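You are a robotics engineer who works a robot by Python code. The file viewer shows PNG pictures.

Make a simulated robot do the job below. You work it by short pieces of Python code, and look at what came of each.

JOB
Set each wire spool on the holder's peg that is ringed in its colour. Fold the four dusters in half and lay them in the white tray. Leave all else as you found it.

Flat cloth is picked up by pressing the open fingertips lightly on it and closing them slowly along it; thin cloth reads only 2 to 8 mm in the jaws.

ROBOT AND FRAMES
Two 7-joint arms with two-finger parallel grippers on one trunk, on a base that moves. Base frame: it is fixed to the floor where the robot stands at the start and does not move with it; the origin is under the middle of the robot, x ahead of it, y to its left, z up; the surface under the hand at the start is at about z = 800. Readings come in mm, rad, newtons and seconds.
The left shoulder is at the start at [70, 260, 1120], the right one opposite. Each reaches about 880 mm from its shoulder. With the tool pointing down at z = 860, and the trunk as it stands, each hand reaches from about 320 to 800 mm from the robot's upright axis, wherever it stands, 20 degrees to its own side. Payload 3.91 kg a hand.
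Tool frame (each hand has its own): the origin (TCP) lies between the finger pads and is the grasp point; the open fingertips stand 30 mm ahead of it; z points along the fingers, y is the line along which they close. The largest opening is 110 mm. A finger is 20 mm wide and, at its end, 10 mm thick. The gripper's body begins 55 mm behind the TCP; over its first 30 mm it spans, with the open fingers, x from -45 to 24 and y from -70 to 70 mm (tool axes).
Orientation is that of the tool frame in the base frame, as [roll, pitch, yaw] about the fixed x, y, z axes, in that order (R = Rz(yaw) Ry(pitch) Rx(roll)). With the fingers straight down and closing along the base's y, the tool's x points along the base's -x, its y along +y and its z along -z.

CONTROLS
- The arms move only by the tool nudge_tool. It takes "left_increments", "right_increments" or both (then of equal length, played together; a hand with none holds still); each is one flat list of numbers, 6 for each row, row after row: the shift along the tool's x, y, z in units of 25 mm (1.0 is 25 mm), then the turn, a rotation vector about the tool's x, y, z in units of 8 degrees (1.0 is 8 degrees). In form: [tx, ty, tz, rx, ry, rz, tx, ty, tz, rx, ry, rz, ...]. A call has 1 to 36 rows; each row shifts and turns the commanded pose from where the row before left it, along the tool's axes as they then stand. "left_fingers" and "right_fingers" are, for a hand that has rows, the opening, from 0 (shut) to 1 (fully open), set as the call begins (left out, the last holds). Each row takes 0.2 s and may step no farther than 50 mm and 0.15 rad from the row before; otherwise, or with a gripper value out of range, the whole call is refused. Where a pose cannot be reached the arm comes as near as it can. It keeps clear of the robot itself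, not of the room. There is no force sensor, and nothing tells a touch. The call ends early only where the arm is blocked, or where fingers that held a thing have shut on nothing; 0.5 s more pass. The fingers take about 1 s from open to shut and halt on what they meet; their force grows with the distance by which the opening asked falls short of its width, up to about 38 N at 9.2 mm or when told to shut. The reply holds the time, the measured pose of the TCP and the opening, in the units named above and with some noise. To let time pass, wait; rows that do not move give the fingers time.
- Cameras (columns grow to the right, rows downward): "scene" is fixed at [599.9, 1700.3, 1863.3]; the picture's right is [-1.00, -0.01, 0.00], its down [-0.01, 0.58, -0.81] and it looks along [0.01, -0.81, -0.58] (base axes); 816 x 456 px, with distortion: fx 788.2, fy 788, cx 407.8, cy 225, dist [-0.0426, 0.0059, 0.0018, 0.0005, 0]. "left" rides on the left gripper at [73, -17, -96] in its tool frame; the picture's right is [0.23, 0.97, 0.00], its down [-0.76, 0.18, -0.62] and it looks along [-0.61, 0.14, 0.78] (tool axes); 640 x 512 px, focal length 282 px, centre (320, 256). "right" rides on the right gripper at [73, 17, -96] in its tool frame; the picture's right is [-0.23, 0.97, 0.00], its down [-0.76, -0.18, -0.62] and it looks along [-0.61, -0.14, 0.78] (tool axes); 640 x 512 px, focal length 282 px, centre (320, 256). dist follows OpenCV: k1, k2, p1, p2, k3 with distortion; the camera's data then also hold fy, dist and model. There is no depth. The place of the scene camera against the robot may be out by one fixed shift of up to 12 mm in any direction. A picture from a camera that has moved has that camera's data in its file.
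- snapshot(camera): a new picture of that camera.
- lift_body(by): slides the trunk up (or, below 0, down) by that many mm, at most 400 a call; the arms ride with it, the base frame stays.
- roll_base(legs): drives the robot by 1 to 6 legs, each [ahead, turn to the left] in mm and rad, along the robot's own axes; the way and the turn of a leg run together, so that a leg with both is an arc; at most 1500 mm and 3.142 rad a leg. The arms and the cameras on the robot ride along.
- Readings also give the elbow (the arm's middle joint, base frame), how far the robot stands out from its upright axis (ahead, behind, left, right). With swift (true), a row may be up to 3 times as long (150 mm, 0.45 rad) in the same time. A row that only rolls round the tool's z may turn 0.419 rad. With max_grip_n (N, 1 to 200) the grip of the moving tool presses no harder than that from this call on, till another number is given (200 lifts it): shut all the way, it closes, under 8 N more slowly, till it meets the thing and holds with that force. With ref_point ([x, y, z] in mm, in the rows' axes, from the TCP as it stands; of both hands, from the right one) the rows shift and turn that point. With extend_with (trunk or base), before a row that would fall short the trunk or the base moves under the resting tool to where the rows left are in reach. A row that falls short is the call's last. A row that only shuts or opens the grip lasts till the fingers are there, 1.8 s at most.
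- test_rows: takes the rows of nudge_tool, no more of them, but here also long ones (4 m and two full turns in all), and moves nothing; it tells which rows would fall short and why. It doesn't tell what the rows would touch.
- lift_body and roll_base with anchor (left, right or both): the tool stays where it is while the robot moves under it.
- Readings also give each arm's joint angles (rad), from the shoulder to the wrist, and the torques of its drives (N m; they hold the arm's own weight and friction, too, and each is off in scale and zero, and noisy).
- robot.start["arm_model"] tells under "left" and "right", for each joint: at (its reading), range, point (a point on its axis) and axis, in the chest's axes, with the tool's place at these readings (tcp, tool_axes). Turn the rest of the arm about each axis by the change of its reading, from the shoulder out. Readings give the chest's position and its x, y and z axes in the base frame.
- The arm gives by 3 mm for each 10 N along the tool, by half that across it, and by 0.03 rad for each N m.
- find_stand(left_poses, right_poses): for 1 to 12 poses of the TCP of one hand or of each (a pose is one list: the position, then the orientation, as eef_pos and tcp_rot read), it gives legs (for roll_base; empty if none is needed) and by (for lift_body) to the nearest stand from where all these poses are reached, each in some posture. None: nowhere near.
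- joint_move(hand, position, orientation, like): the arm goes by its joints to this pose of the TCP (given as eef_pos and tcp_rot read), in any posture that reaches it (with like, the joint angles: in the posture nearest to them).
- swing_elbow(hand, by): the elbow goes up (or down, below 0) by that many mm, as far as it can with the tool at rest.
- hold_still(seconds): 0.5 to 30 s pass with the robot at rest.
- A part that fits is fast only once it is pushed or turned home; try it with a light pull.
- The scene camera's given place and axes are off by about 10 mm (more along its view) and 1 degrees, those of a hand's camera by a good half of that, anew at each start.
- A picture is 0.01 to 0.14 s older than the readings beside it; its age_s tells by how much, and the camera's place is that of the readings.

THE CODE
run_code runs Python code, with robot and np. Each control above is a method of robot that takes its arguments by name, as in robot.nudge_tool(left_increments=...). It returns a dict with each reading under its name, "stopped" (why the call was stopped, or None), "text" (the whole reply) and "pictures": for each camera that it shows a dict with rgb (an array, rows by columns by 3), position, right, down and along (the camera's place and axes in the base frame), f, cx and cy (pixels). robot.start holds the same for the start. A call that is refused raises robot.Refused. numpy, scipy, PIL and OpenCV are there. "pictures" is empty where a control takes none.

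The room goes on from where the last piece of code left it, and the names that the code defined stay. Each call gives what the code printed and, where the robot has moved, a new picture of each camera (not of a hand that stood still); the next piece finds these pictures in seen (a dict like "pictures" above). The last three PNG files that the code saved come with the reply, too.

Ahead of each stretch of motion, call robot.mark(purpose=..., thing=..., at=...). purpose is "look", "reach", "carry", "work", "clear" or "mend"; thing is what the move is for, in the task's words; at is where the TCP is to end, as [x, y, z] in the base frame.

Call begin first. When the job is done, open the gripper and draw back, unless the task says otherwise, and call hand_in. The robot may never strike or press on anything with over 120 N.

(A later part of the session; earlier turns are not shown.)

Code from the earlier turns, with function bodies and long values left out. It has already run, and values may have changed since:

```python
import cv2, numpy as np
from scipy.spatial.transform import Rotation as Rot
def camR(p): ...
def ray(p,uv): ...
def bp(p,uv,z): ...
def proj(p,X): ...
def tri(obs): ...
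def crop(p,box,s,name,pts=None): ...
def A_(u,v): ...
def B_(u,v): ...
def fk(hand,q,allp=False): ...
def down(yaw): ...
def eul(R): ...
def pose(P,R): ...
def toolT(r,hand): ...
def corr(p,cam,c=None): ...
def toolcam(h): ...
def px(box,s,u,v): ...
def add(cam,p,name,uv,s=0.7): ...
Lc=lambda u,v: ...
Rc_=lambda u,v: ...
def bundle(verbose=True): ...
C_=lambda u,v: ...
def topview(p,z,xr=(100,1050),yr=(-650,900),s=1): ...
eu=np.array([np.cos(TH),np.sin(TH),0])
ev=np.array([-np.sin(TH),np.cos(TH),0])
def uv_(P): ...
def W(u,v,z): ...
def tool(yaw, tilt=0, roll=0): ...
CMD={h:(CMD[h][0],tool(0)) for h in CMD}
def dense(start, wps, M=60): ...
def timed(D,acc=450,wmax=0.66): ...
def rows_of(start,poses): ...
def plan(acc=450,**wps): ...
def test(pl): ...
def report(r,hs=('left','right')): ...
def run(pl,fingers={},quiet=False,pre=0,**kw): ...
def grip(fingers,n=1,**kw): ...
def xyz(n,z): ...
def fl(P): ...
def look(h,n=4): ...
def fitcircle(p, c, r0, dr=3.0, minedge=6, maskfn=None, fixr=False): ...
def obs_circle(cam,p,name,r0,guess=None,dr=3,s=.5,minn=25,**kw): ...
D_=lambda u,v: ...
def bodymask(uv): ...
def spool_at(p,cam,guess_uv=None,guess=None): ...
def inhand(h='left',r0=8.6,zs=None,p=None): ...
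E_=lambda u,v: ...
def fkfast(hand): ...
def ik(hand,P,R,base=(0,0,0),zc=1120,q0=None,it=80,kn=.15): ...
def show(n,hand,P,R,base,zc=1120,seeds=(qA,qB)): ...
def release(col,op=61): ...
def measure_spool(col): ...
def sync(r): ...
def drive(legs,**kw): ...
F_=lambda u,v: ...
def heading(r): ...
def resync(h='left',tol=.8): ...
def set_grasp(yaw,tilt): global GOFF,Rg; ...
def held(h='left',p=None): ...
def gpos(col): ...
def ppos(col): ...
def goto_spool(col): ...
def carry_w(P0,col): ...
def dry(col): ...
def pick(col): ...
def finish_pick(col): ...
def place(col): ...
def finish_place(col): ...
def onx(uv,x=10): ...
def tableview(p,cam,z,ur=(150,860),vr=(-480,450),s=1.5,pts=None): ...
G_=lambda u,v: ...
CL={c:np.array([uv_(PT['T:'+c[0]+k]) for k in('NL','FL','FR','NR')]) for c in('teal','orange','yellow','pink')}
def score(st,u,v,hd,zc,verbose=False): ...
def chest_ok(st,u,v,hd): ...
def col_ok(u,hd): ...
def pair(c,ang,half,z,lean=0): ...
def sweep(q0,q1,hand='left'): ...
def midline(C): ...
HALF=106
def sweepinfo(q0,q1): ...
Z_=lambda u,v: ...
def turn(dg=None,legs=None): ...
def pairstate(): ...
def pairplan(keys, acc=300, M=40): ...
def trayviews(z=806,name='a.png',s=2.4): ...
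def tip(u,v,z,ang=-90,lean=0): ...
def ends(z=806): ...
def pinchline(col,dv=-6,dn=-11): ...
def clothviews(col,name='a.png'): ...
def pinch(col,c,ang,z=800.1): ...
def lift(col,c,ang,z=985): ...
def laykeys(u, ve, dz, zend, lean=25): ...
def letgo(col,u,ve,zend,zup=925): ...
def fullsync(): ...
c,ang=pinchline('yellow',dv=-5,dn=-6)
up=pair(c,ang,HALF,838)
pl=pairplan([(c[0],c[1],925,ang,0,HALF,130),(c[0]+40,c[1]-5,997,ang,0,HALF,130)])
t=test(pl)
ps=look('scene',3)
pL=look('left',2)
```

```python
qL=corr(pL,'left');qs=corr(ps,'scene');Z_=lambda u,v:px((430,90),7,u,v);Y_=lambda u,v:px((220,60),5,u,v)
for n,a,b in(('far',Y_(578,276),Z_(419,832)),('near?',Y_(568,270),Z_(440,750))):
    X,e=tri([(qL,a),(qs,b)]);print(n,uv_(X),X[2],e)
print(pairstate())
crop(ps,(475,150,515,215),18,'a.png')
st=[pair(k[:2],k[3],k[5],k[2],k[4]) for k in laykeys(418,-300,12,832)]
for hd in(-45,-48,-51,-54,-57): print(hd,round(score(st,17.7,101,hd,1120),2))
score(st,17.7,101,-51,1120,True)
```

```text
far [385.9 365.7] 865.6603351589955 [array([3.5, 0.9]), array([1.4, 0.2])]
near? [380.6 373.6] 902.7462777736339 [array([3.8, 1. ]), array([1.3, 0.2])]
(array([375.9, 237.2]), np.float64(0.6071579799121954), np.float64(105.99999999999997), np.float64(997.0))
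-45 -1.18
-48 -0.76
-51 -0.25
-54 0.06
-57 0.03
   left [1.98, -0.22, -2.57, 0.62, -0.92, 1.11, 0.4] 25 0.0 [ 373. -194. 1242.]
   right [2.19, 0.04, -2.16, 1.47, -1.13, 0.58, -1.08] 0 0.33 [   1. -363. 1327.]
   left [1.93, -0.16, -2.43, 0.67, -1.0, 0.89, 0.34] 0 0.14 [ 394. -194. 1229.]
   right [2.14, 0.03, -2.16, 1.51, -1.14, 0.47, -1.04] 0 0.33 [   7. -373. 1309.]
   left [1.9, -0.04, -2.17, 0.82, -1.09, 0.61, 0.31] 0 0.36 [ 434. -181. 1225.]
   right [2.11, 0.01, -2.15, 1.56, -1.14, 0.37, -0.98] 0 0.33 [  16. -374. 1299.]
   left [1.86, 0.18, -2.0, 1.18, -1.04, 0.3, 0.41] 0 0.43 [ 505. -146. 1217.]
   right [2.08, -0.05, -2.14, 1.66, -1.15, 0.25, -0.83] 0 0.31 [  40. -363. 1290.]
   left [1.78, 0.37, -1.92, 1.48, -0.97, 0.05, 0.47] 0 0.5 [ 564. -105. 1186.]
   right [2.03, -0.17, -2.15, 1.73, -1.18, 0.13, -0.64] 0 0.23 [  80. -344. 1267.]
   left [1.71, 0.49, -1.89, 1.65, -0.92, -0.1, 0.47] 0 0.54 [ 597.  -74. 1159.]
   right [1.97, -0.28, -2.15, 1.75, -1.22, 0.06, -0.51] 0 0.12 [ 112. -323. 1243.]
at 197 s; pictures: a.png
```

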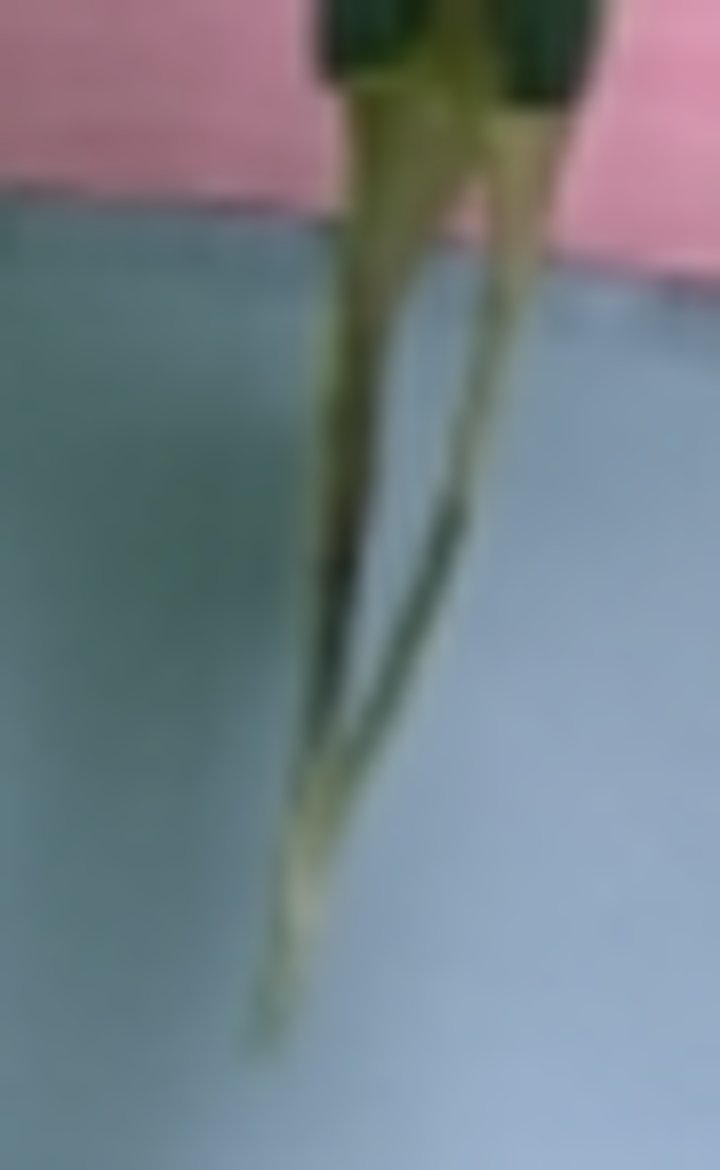

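```python
def revkeys(u,ve=-397,zs=825,zend=824):
    return [(u,ve+123,zs+162,-90,0,HALF,140),(u,ve+119,zs+137,-90,-1,HALF,80),(u,ve+108,zs+119,-90,-4,HALF,65),(u,ve+79,zs+92,-90,-8,HALF,70),(u,ve+37,zs+47,-90,-14,HALF,70),(u,ve,zend,-90,-18,HALF,50)]
ks=revkeys(418)+[(418,-408,850,-90,-15,HALF,70),(418,-380,925,-90,0,HALF,70)]
st=[pair(k[:2],k[3],k[5],k[2],k[4]) for k in ks]
for hd in(-48,-52,-56,-60):
    s=f'{hd}: '
    for d in(60,90,120,150):
        u,v=17.7+d*np.cos(np.radians(hd)),101+d*np.sin(np.radians(hd))
        s+=f'd={d} ({u:.0f},{v:.0f}) m={score(st,u,v,hd,1120):.2f} ch={chest_ok(st,u,v,hd):.0f} col={col_ok(u,hd):.0f} | '
    print(s)
```

```text
-48: d=60 (58,56) m=-0.84 ch=218 col=82 | d=90 (78,34) m=-1.74 ch=188 col=62 | d=120 (98,12) m=-0.76 ch=158 col=42 | d=150 (118,-10) m=0.06 ch=128 col=22 | 
-52: d=60 (55,54) m=-2.12 ch=217 col=77 | d=90 (73,30) m=-1.19 ch=187 col=59 | d=120 (92,6) m=0.00 ch=157 col=41 | d=150 (110,-17) m=0.18 ch=127 col=22 | 
-56: d=60 (51,51) m=-1.60 ch=214 col=73 | d=90 (68,26) m=-0.24 ch=184 col=57 | d=120 (85,2) m=0.13 ch=154 col=40 | d=150 (102,-23) m=0.23 ch=124 col=23 | 
-60: d=60 (48,49) m=-0.82 ch=209 col=70 | d=90 (63,23) m=0.06 ch=179 col=55 | d=120 (78,-3) m=0.18 ch=149 col=40 | d=150 (93,-29) m=0.23 ch=119 col=25 |
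at 197 s; pictures: none, as the robot has not moved
```

```python
def revkeys(u,ve=-397,zs=825,zend=824):
    return [(u,ve+123,zs+162,-90,0,HALF,140),(u,ve+119,zs+137,-90,-1,HALF,80),(u,ve+108,zs+119,-90,-3,HALF,65),(u,ve+79,zs+92,-90,-7,HALF,70),(u,ve+37,zs+47,-90,-12,HALF,70),(u,ve,zend,-90,-15,HALF,50)]
def pairplan(keys,acc=300,M=40):
    from scipy.interpolate import PchipInterpolator
    c0,a0,h0,z0=pairstate(); a=np.radians(a0); n=np.cos(a)*eu+np.sin(a)*ev
    lean0=np.degrees(np.arcsin(CMD['left'][1][:,2]@n))
    K=np.array([[c0[0],c0[1],z0,a0,lean0,h0,keys[0][6]]]+[list(k) for k in keys],float)
    d=np.r_[0,np.cumsum(np.linalg.norm(np.diff(K[:,:3],axis=0),axis=1)+1.8*np.abs(np.diff(K[:,3]))+np.abs(np.diff(K[:,4]))*.5+1e-3)]
    s=np.linspace(0,d[-1],M*len(keys)+1); X=PchipInterpolator(d,K[:,:6])(s); V=np.interp(s,d,K[:,6])
    prs=[pair(x[:2],x[3],x[5],x[2],x[4]) for x in X]; D={}
    for h in('left','right'):
        P=np.array([p[h][0] for p in prs]);R=Rot.from_matrix(np.array([p[h][1] for p in prs]))
        f=np.clip(1-s/s[-1]*2,0,1)[:,None]
        P=P+f*(CMD[h][0]-P[0]); R=Rot.from_rotvec(f*(Rot.from_matrix(CMD[h][1])*R[0].inv()).as_rotvec())*R
        D[h]=(P,R,V)
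    return timed(D,acc)
robot.mark(purpose='carry',thing='yellow duster',at=fl(pair((418,-397),-90,HALF,824,-15)['left'][0]))
r=turn(legs=[[0,np.radians(-77)],[125,0]]);print(pairstate())
print(test(pairplan(revkeys(418)+[(418,-406,850,-90,-12,HALF,70),(418,-380,925,-90,0,HALF,140)])))
```

```text
left [ 328.3 -369.4 1027.6] err [ 0.  -0.   0.6] rot [-0.2  0.3 -0.1] w 9.7 q [2.297, 0.344, -1.904, 2.155, -1.119, 0.524, 1.529] elb [529.0, -237.0, 1356.0]
right [ 116.8 -378.  1026.9] err [ 0.2 -0.3 -0.1] rot [-0.1 -0.1 -0. ] w 2.5 q [2.258, 0.225, -1.71, 2.271, -1.127, 0.517, -0.737] elb [-106.0, -465.0, 1355.0]
t 201.8 stopped None chest [75.3, -19.7, 1120.1] [77.5, -18.4, -1.241]
base [79.6 -3.6] heading(table) -60.5
(array([ 288.2, -325.5]), np.float64(-76.98995897957198), np.float64(105.91861809610371), np.float64(997.0))
every row is in reach
at 202 s; pictures: scene, right, left
```

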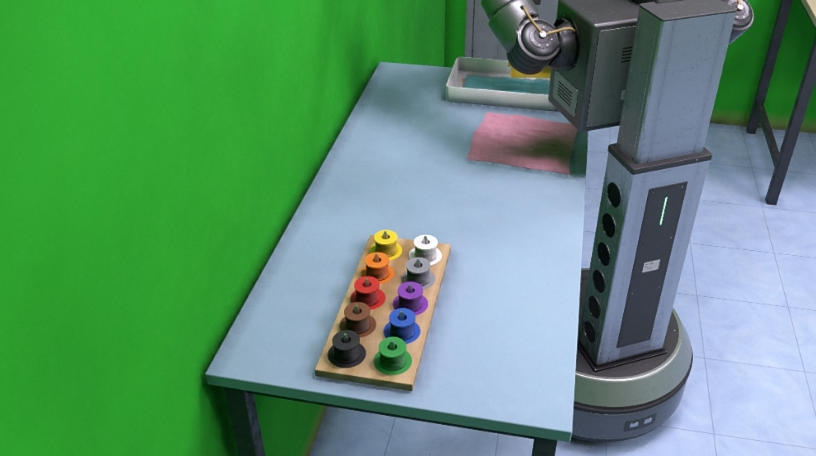

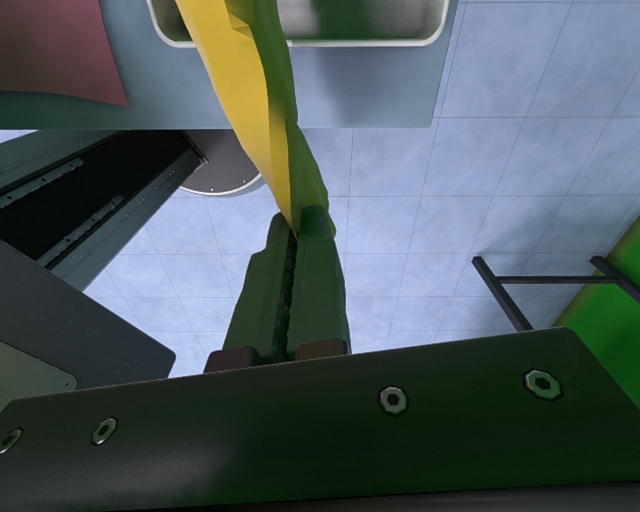

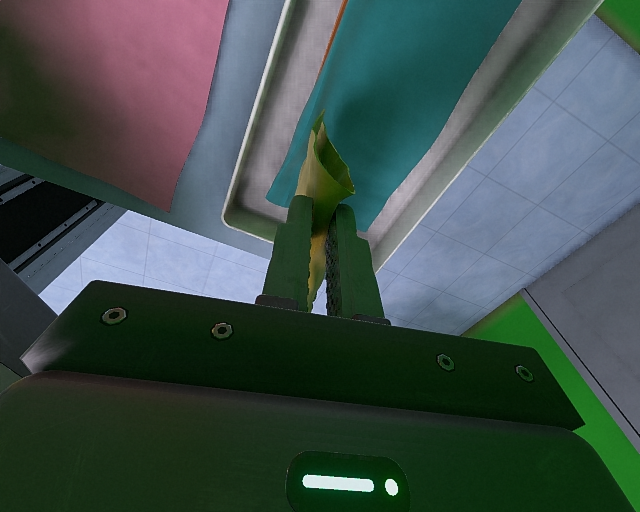

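```python
r=run(pairplan(revkeys(419,ve=-399)))
pL,pR=trayviews(815)
```

```text
left [ 438.9 -499.2  853.1] err [-1.  -1.6  0.1] rot [-0.5  0.3  0. ] w 9.7 q [1.868, 0.127, -2.307, 1.3, -1.194, 0.611, 0.572] elb [486.0, -343.0, 1211.0]
right [ 232.7 -459.7  852.4] err [ 1.1 -1.7 -0.6] rot [-0.   0.   0.2] w 2.5 q [1.833, 0.01, -2.035, 1.604, -0.953, 0.469, -0.986] elb [-7.0, -512.0, 1205.0]
t 209.0 stopped None chest [75.6, -20.6, 1120.2] [77.5, -18.4, -1.241]
at 209 s; pictures: scene, right, left, a.png
```

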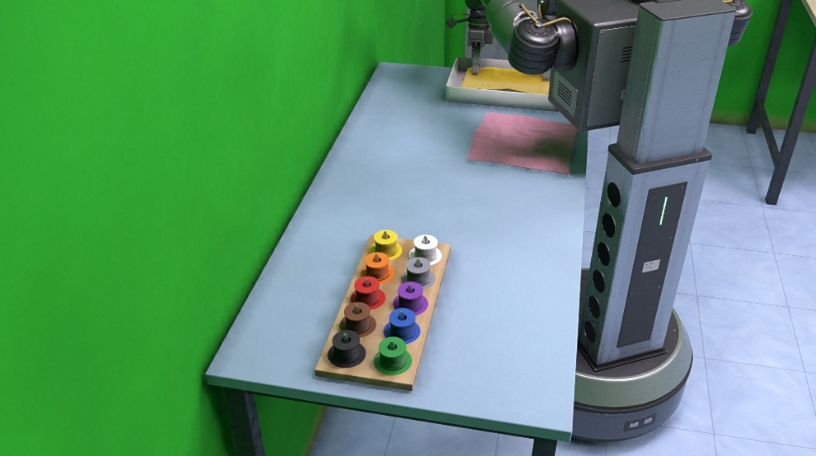

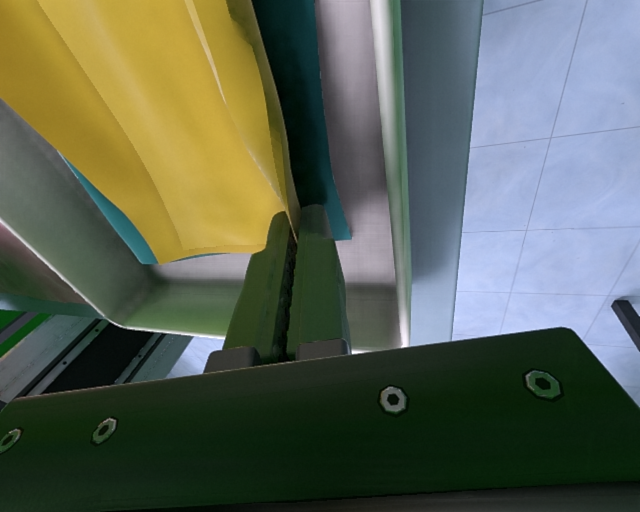

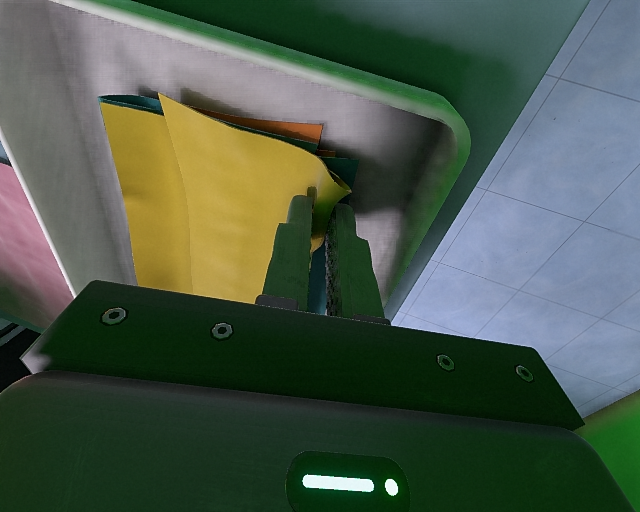

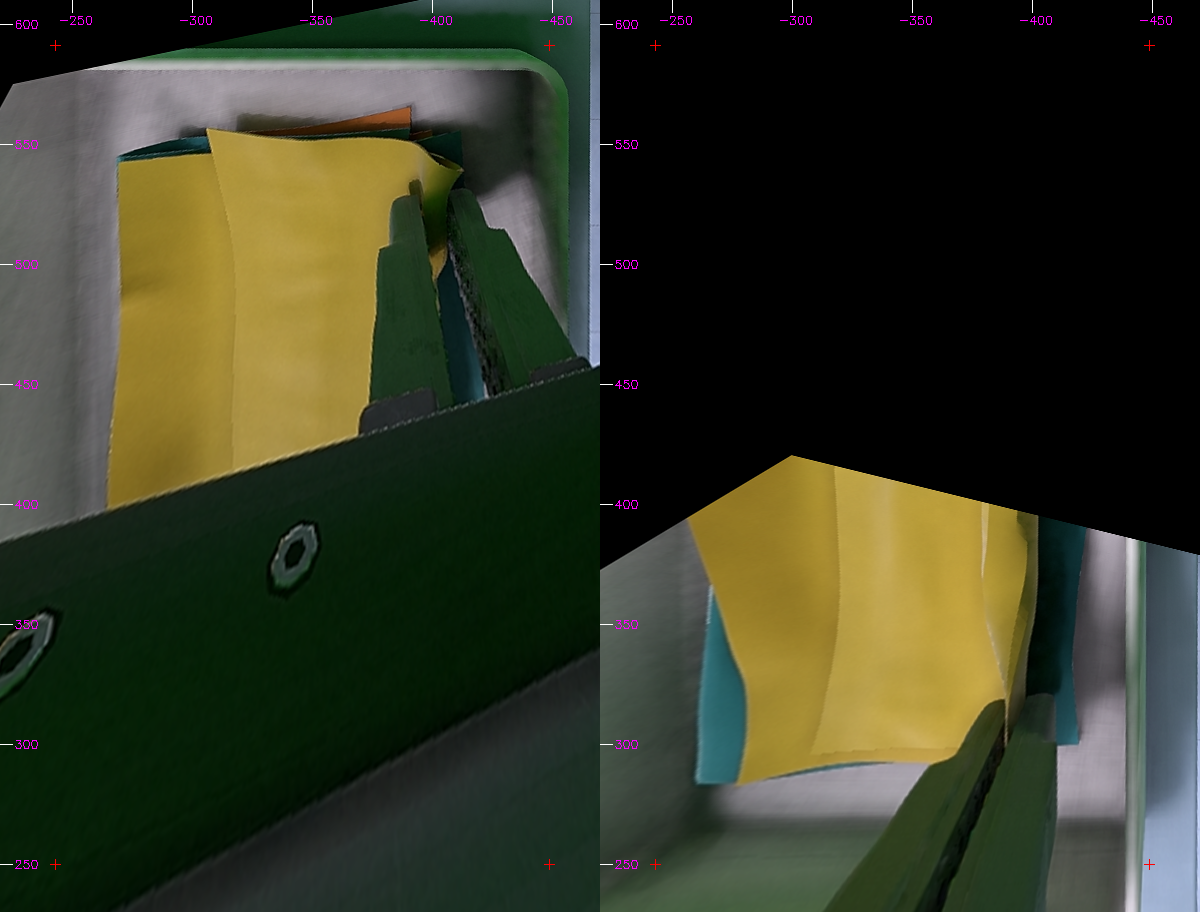

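```python
qL=corr(pL,'left');qR=corr(pR,'right')
print('L',uv_(bp(qL,(101,101),825)),uv_(bp(qL,(158,92),825)),'R',uv_(bp(qR,(158,263),825)),uv_(bp(qR,(186,251),825)))
robot.mark(purpose='mend',thing='yellow duster',at=fl(pair((419,-378),-90,HALF,828,-12)['left'][0]))
r=run(pairplan([(419,-366,866,-90,-11,HALF,80),(419,-325,915,-90,-4,HALF,80),(419,-290,926,-90,0,HALF,50)]))
pL,pR=trayviews(825)
ps=look('scene',3);crop(ps,(430,20,580,120),9,'b.png')
```

```text
L [ 547.3 -281.2] [ 560.  -314.3] R [ 293.  -292.5] [ 302.4 -322. ]
left [ 461.5 -384.6  955.7] err [-0.2 -1.8 -0.3] rot [-0.1  0.1 -0.3] w 9.7 q [2.173, 0.585, -2.119, 2.07, -1.166, 0.346, 0.899] elb [612.0, -209.0, 1294.0]
right [ 253.5 -343.7  955.5] err [ 0.1 -0.4 -0.5] rot [-0.2 -0.1  0. ] w 2.5 q [2.115, -0.18, -1.785, 1.915, -1.091, 0.394, -0.494] elb [46.0, -439.0, 1304.0]
t 211.9 stopped None chest [75.4, -20.4, 1119.9] [77.5, -18.4, -1.241]
at 212 s; pictures: scene, right, left, a.png, b.png
```

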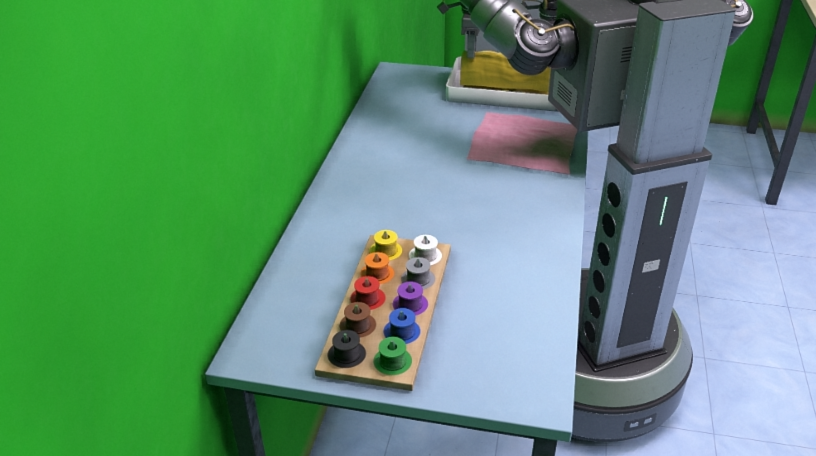

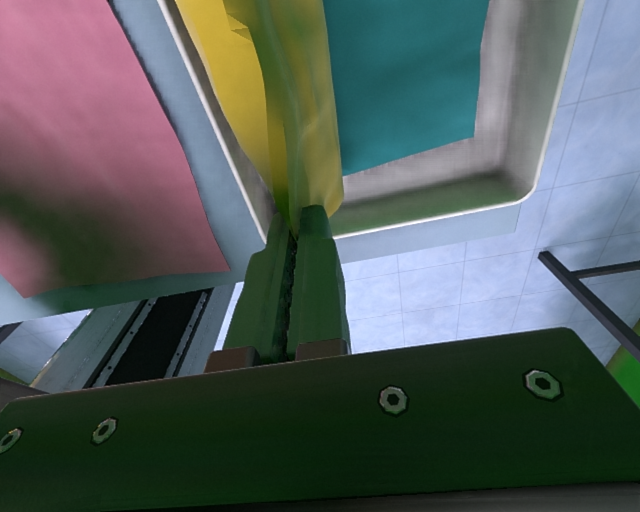

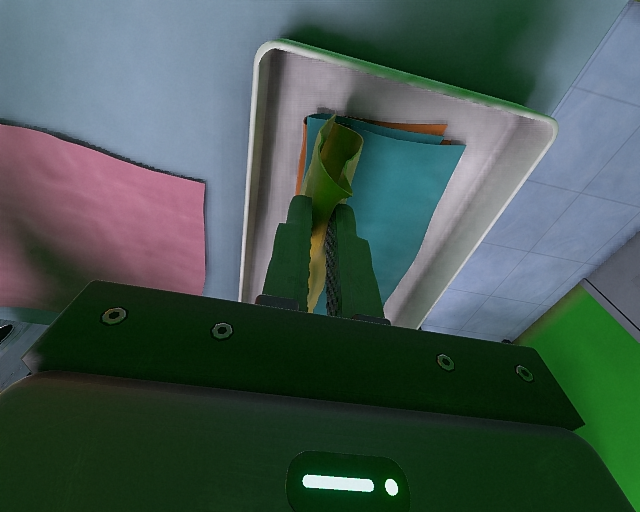

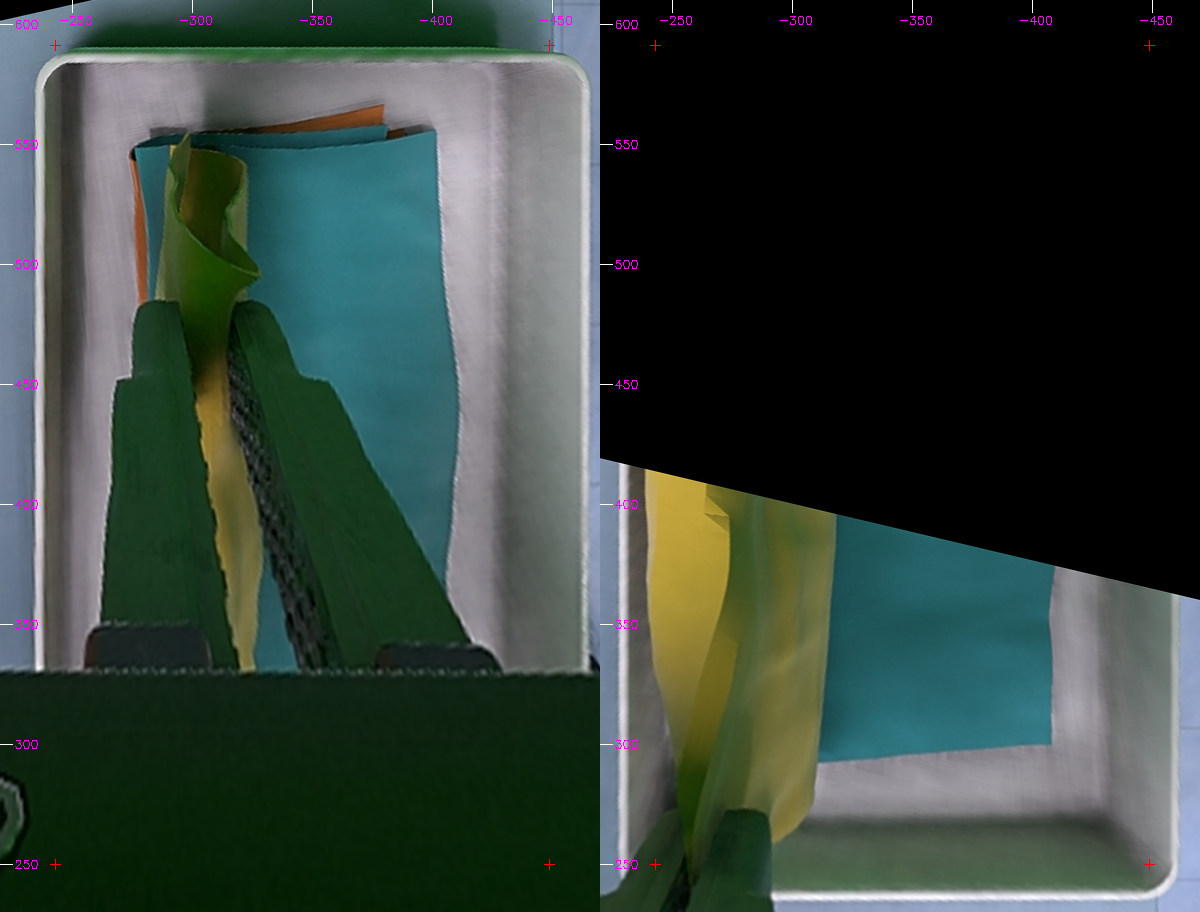

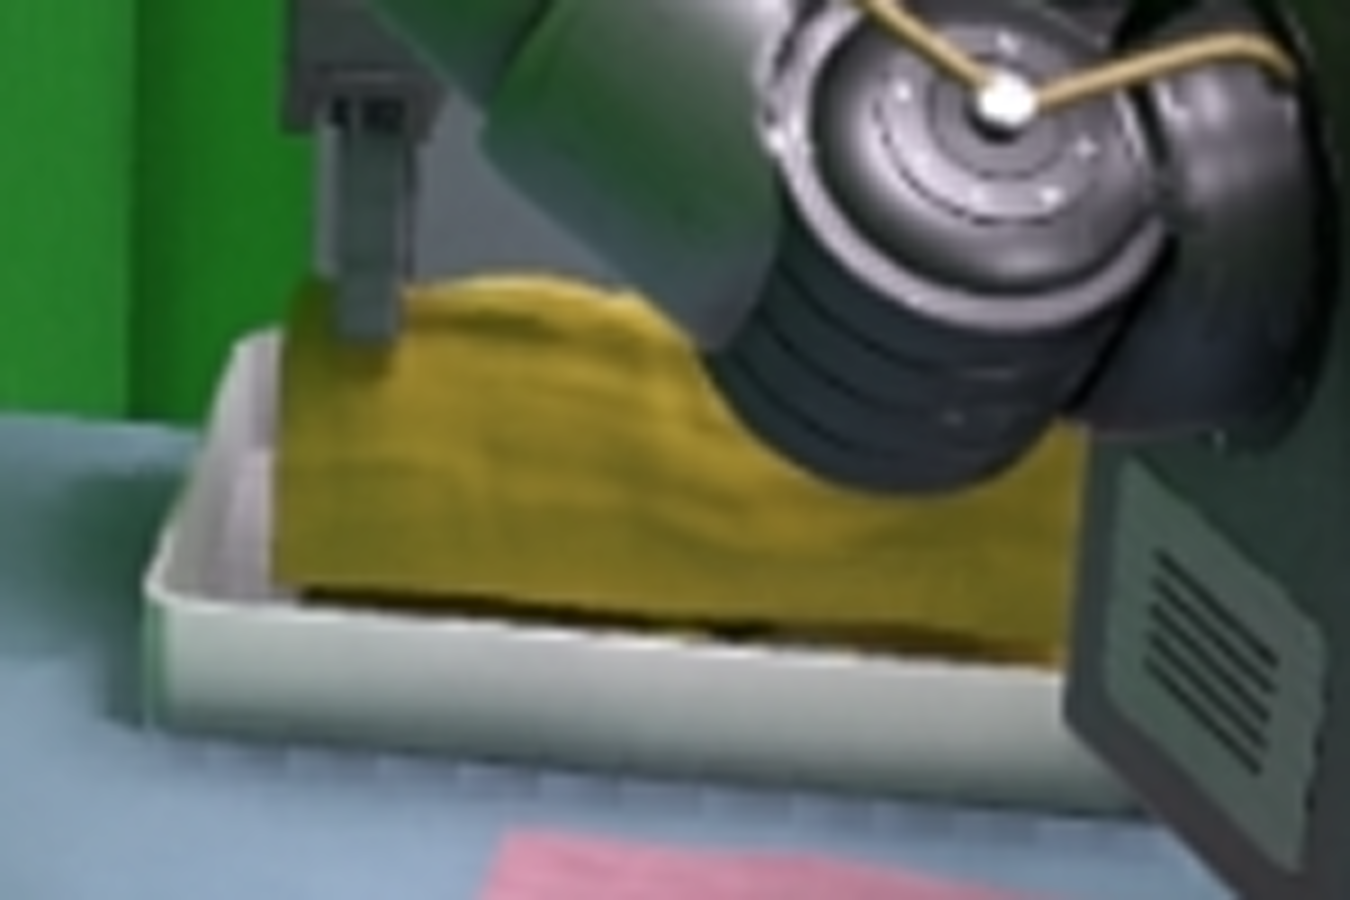

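```python
X,e=tri([(corr(pL,'left'),(334,114)),(corr(ps,'scene'),px((430,20),9,272,582))]);print(uv_(X),X[2],e)
r=run(pairplan([(419,-287,918,-90,0,HALF,40),(419,-299,905,-90,-2,HALF,50),(419,-326,882,-90,-6,HALF,60),(419,-357,852,-90,-11,HALF,60),(419,-378,832,-90,-14,HALF,45)]))
pL,pR=trayviews(825)
```

```text
[ 555.9 -295.5] 828.287789247456 [array([ 0. , -1.2]), array([ 0.3, -0.1])]
left [ 443.  -477.3  860.8] err [-0.9 -0.9 -0.3] rot [-0.2  0.3 -0. ] w 9.7 q [1.897, 0.202, -2.262, 1.438, -1.196, 0.55, 0.628] elb [511.0, -329.0, 1222.0]
right [ 236.6 -438.   860.2] err [ 1.  -1.1 -0.9] rot [-0.2 -0.1  0.1] w 2.5 q [1.848, -0.002, -2.0, 1.674, -0.963, 0.426, -0.909] elb [-3.0, -509.0, 1211.0]
t 215.5 stopped None chest [75.7, -20.3, 1120.0] [77.5, -18.4, -1.241]
at 216 s; pictures: scene, right, left, a.png
```

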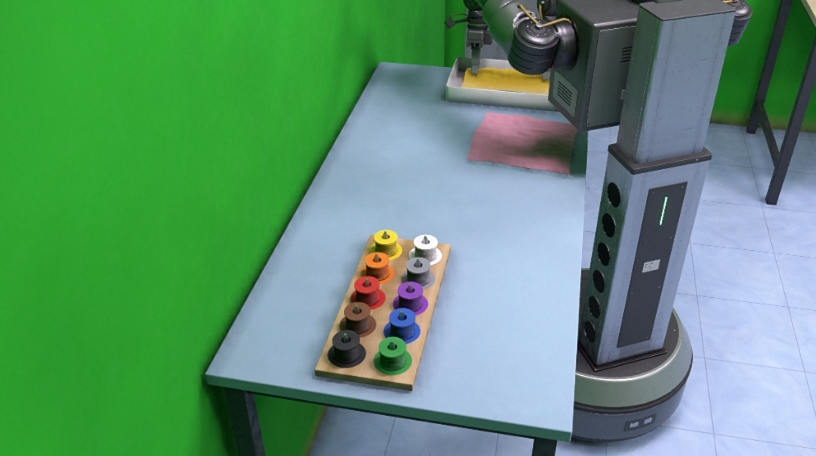

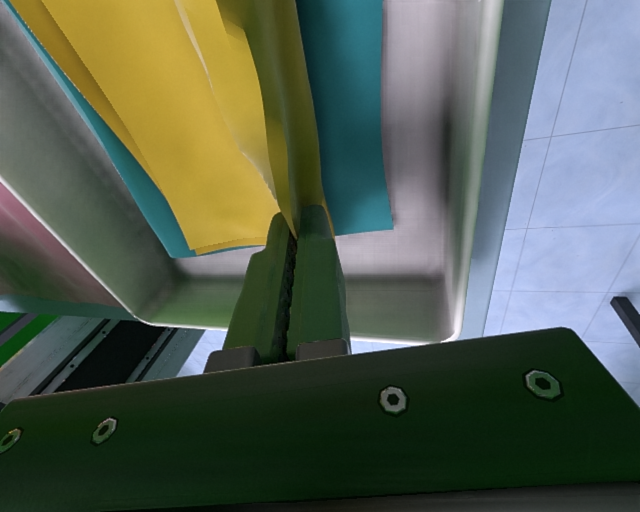

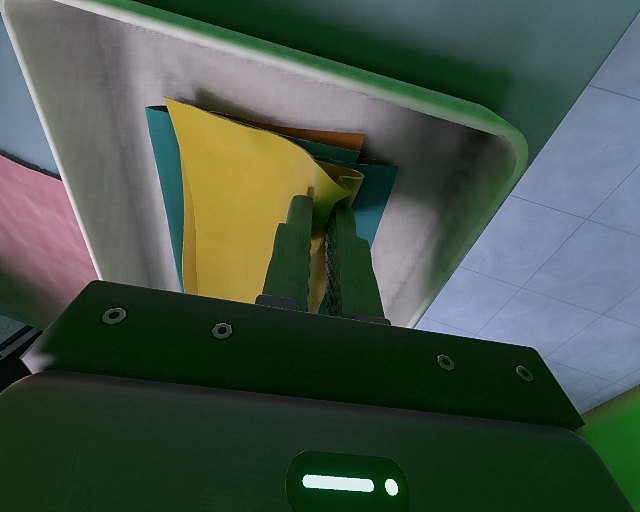

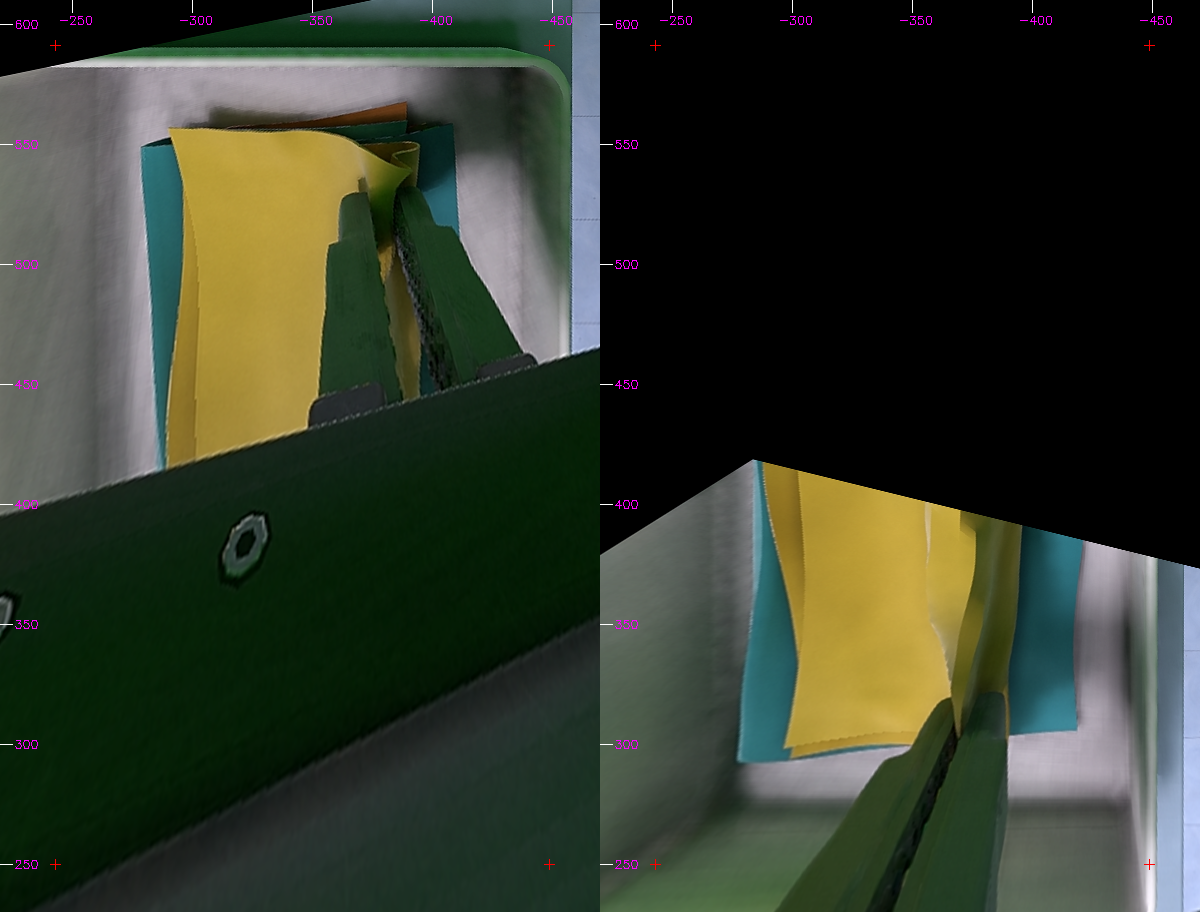

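```python
def letgo_rev(col,u,ve,zend,zup=930):
    robot.mark(purpose='clear',thing=col+' duster',at=fl(pair((u,ve+10),-90,HALF,zup,0)['left'][0]))
    grip({'left':22,'right':22},quiet=True)
    return run(pairplan([(u,ve-24,zend+18,-90,-13,HALF,60),(u,ve-24,zend+50,-90,-8,HALF,110),(u,ve+10,zup,-90,0,HALF,150)]))
r=letgo_rev('yellow',419,-378,832)
pL,pR=trayviews(822)
```

```text
left [ 446.7 -460.2  959.4] err [-0.4 -0.7 -0.6] rot [-0.1  0.2 -0.1] w 21.6 q [2.115, 0.417, -2.129, 1.766, -1.159, 0.426, 0.78] elb [568.0, -258.0, 1291.0]
right [ 239.9 -420.4  960. ] err [ 1.  -0.5  0. ] rot [-0.1  0.   0.2] w 21.6 q [2.114, -0.079, -1.899, 1.806, -1.084, 0.442, -0.726] elb [12.0, -460.0, 1306.0]
t 218.6 stopped None chest [75.6, -20.5, 1120.3] [77.5, -18.4, -1.243]
at 219 s; pictures: scene, right, left, a.png
```

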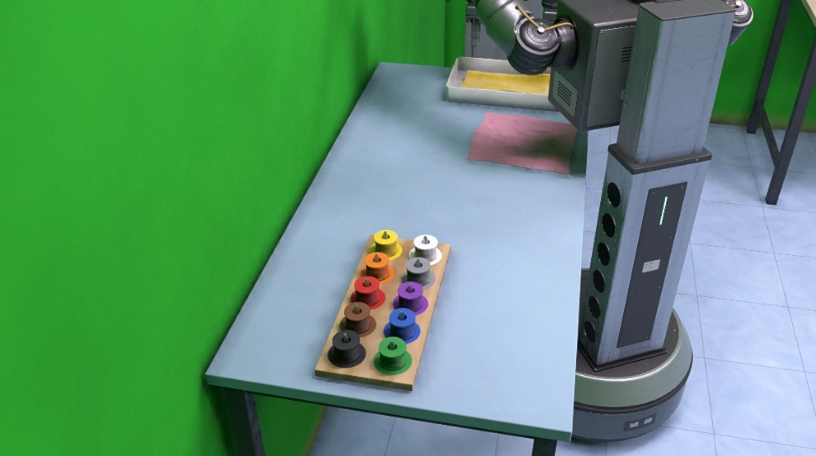

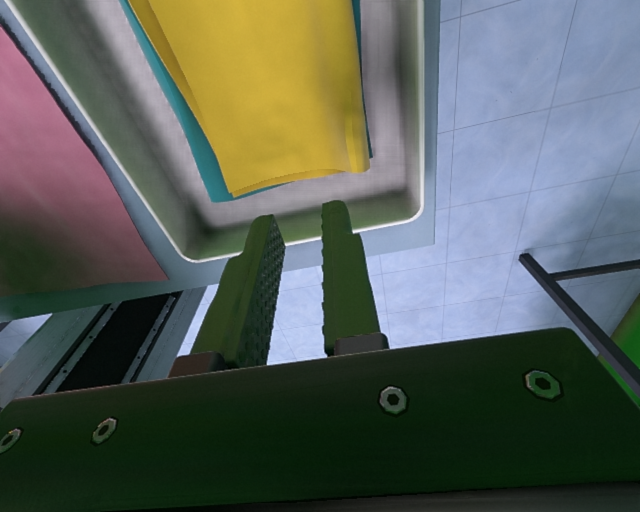

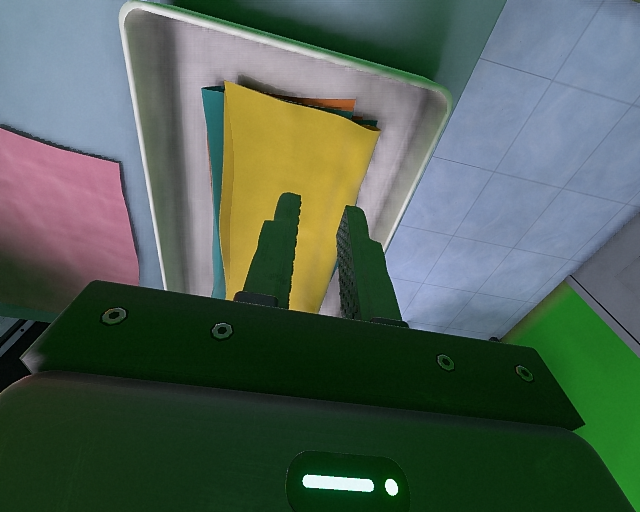

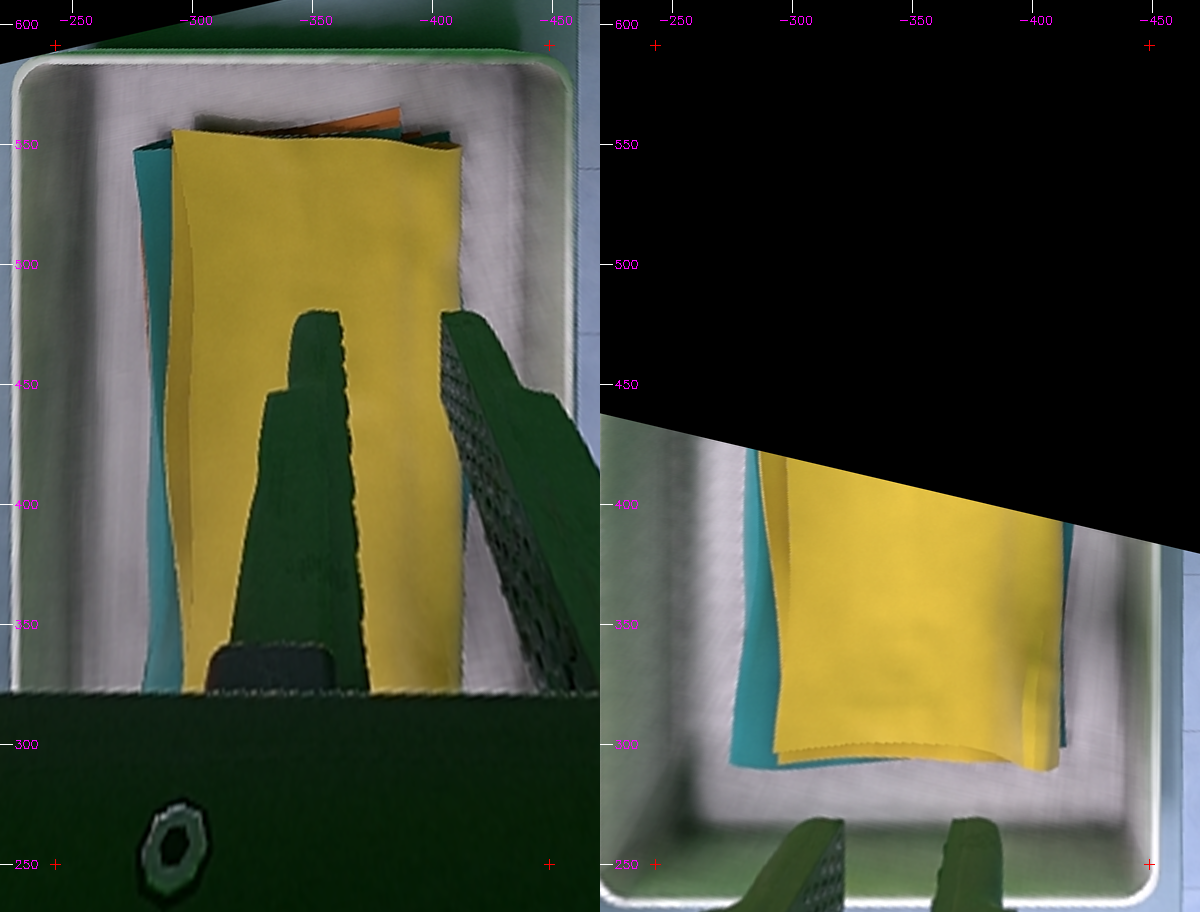

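```python
CL['pinkU']=CL['pink'][[1,2,3,0]]   # relabelled for a robot facing the tray
c,ang=pinchline('pinkU',dv=6,dn=-11);print(c,ang,CL['pinkU'])
u0,v0,hd=79.6,-3.6,-60.5
stp=[pair(c,ang,HALF,z) for z in(800,900)]+[pair(c+[15,-60],ang,HALF,990)]
stl=[pair(k[:2],k[3],k[5],k[2],k[4]) for k in laykeys(418,-302,18,840)+[(418,-284,862,-90,22,HALF,70)]]
for d in(0,30,60,90,120,150,180,210,240):
    u,v=u0-d*np.cos(np.radians(hd)),v0-d*np.sin(np.radians(hd))
    print(d,f'({u:.0f},{v:.0f}) pinch {score(stp,u,v,hd,1120):.2f} ch {chest_ok(stp,u,v,hd):.0f} | lay {score(stl,u,v,hd,1120):.2f} ch {chest_ok(stl,u,v,hd):.0f}')
```

```text
[350.  -42.2] -95.02743446897809 [[ 482.8   64.8]
 [ 463.5 -193. ]
 [ 205.1 -169.7]
 [ 220.9   87.3]]
0 (80,-4) pinch -1.87 ch -62 | lay -0.44 ch 100
30 (65,23) pinch -1.33 ch -50 | lay -0.31 ch 130
60 (50,49) pinch -0.82 ch -34 | lay -0.20 ch 160
90 (35,75) pinch -0.33 ch -4 | lay -0.11 ch 190
120 (21,101) pinch -0.68 ch 26 | lay -0.05 ch 220
150 (6,127) pinch -0.47 ch 56 | lay 0.00 ch 250
180 (-9,153) pinch -0.29 ch 86 | lay -1.20 ch 280
210 (-24,179) pinch -0.15 ch 116 | lay -1.96 ch 310
240 (-39,205) pinch -0.04 ch 146 | lay -2.00 ch 340
at 219 s; pictures: none, as the robot has not moved
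```

```python
c,ang=pinchline('pink',dv=-6,dn=-11);print(c,ang)
stp=[pair(c,ang,HALF,z) for z in(800,900)]+[pair(c+[40,-30],ang,HALF,990)]
def lk(u,ve,dz,zend,lean=22):
    return [(u,ve-96,974+dz/2,-90,14,HALF,140),(u,ve-108,936+dz,-90,15,HALF,90),(u,ve-101,915+dz,-90,16,HALF,65),(u,ve-74,889+dz,-90,18,HALF,70),(u,ve-34,852+dz*.5+(zend-825)*.5,-90,lean-2,HALF,70),(u,ve,zend,-90,lean,HALF,50)]
stl=[pair(k[:2],k[3],k[5],k[2],k[4]) for k in lk(418,-302,18,840)+[(418,-286,862,-90,19,HALF,70)]]
for d1,d2,hd2 in((0,110,-20),(0,130,-20),(40,70,-20),(40,90,-20),(80,40,-20),(80,60,-20),(110,0,-20),(130,0,-20),(40,70,-14),(80,40,-14)):
    m=np.radians((hd+hd2)/2)
    u,v=u0-d1*np.cos(np.radians(hd))-d2*np.cos(m),v0-d1*np.sin(np.radians(hd))-d2*np.sin(m)
    print(d1,d2,hd2,f'({u:.0f},{v:.0f}) pinch {score(stp,u,v,hd2,1120):.2f} ch {chest_ok(stp,u,v,hd2):.0f} | lay',[(h,round(float(score(stl,u,v,h,1120)),2)) for h in(-42,-46,-50,-54)])
```

```text
[331.7 -57.9] -3.8893968667734513
0 110 -20 (-4,67) pinch 0.07 ch 121 | lay [(-42, 0.1), (-46, 0.15), (-50, 0.09), (-54, 0.03)]
0 130 -20 (-20,80) pinch 0.14 ch 140 | lay [(-42, 0.02), (-46, 0.1), (-50, 0.09), (-54, 0.02)]
40 70 -20 (6,76) pinch 0.07 ch 114 | lay [(-42, 0.1), (-46, 0.17), (-50, 0.12), (-54, 0.06)]
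40 90 -20 (-9,89) pinch 0.15 ch 133 | lay [(-42, -0.04), (-46, 0.09), (-50, 0.12), (-54, 0.06)]
80 40 -20 (10,92) pinch 0.11 ch 116 | lay [(-42, 0.06), (-46, 0.11), (-50, 0.16), (-54, 0.09)]
80 60 -20 (-6,105) pinch 0.19 ch 135 | lay [(-42, -0.51), (-46, 0.05), (-50, 0.11), (-54, 0.09)]
110 0 -20 (25,92) pinch 0.08 ch 102 | lay [(-42, 0.08), (-46, 0.14), (-50, 0.18), (-54, 0.12)]
130 0 -20 (16,110) pinch 0.16 ch 117 | lay [(-42, -0.36), (-46, 0.07), (-50, 0.13), (-54, 0.13)]
40 70 -14 (4,74) pinch 0.11 ch 122 | lay [(-42, 0.1), (-46, 0.17), (-50, 0.11), (-54, 0.05)]
80 40 -14 (8,90) pinch 0.09 ch 122 | lay [(-42, 0.07), (-46, 0.11), (-50, 0.15), (-54, 0.09)]
at 219 s; pictures: none, as the robot has not moved
```

```python
robot.mark(purpose='reach',thing='pink duster',at=fl(pair(c,ang,HALF,799.5)['left'][0]))
r=turn(legs=[[-62,0],[-68,np.radians(43)]])
print(pairstate());fullsync()
pl=pairplan([(c[0],c[1],868,ang,0,HALF,170),(c[0],c[1],830,ang,0,HALF,100)]);t=test(pl);print(t);assert 'every' in t
r=run(pl,{'left':62,'right':62})
pL,pR=clothviews('pink')
```

```text
left [583.2  25.9 959.4] err [ 0.2 -0.4 -0.6] rot [-0.3  0.1 -0.1] w 21.6 q [2.115, 0.421, -2.128, 1.766, -1.159, 0.424, 0.78] elb [532.0, 256.0, 1291.0]
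right [405.2 -87.4 959.3] err [ 0.5  0.  -0.7] rot [-0.1  0.   0.1] w 21.6 q [2.112, -0.077, -1.899, 1.806, -1.084, 0.44, -0.726] elb [267.0, -273.0, 1305.0]
t 221.9 stopped None chest [11.4, 91.1, 1120.3] [12.0, 91.6, -0.485]
base [-5.3 92.2] heading(table) -17.2
(array([490.9,  62.1]), np.float64(-46.7219596916084), np.float64(105.74989378976166), np.float64(930.0))
every row is in reach
left [341.8 -16.3 860. ] err [-0.1 -0.1  0. ] rot [-0.  -0.1  0. ] w 61.6 q [1.897, 0.049, -1.934, 2.293, -1.1, 0.026, 2.424] elb [510.0, 108.0, 1232.0]
right [ 288.5 -221.7  859.6] err [ 0.2 -0.4 -0.4] rot [ 0.1 -0.1 -0.2] w 61.6 q [1.967, 0.298, -2.115, 2.283, -1.009, 0.03, -1.482] elb [217.0, -410.0, 1249.0]
t 224.7 stopped None chest [11.3, 90.7, 1120.9] [12.0, 91.6, -0.485]
at 225 s; pictures: scene, right, left, a.png
```

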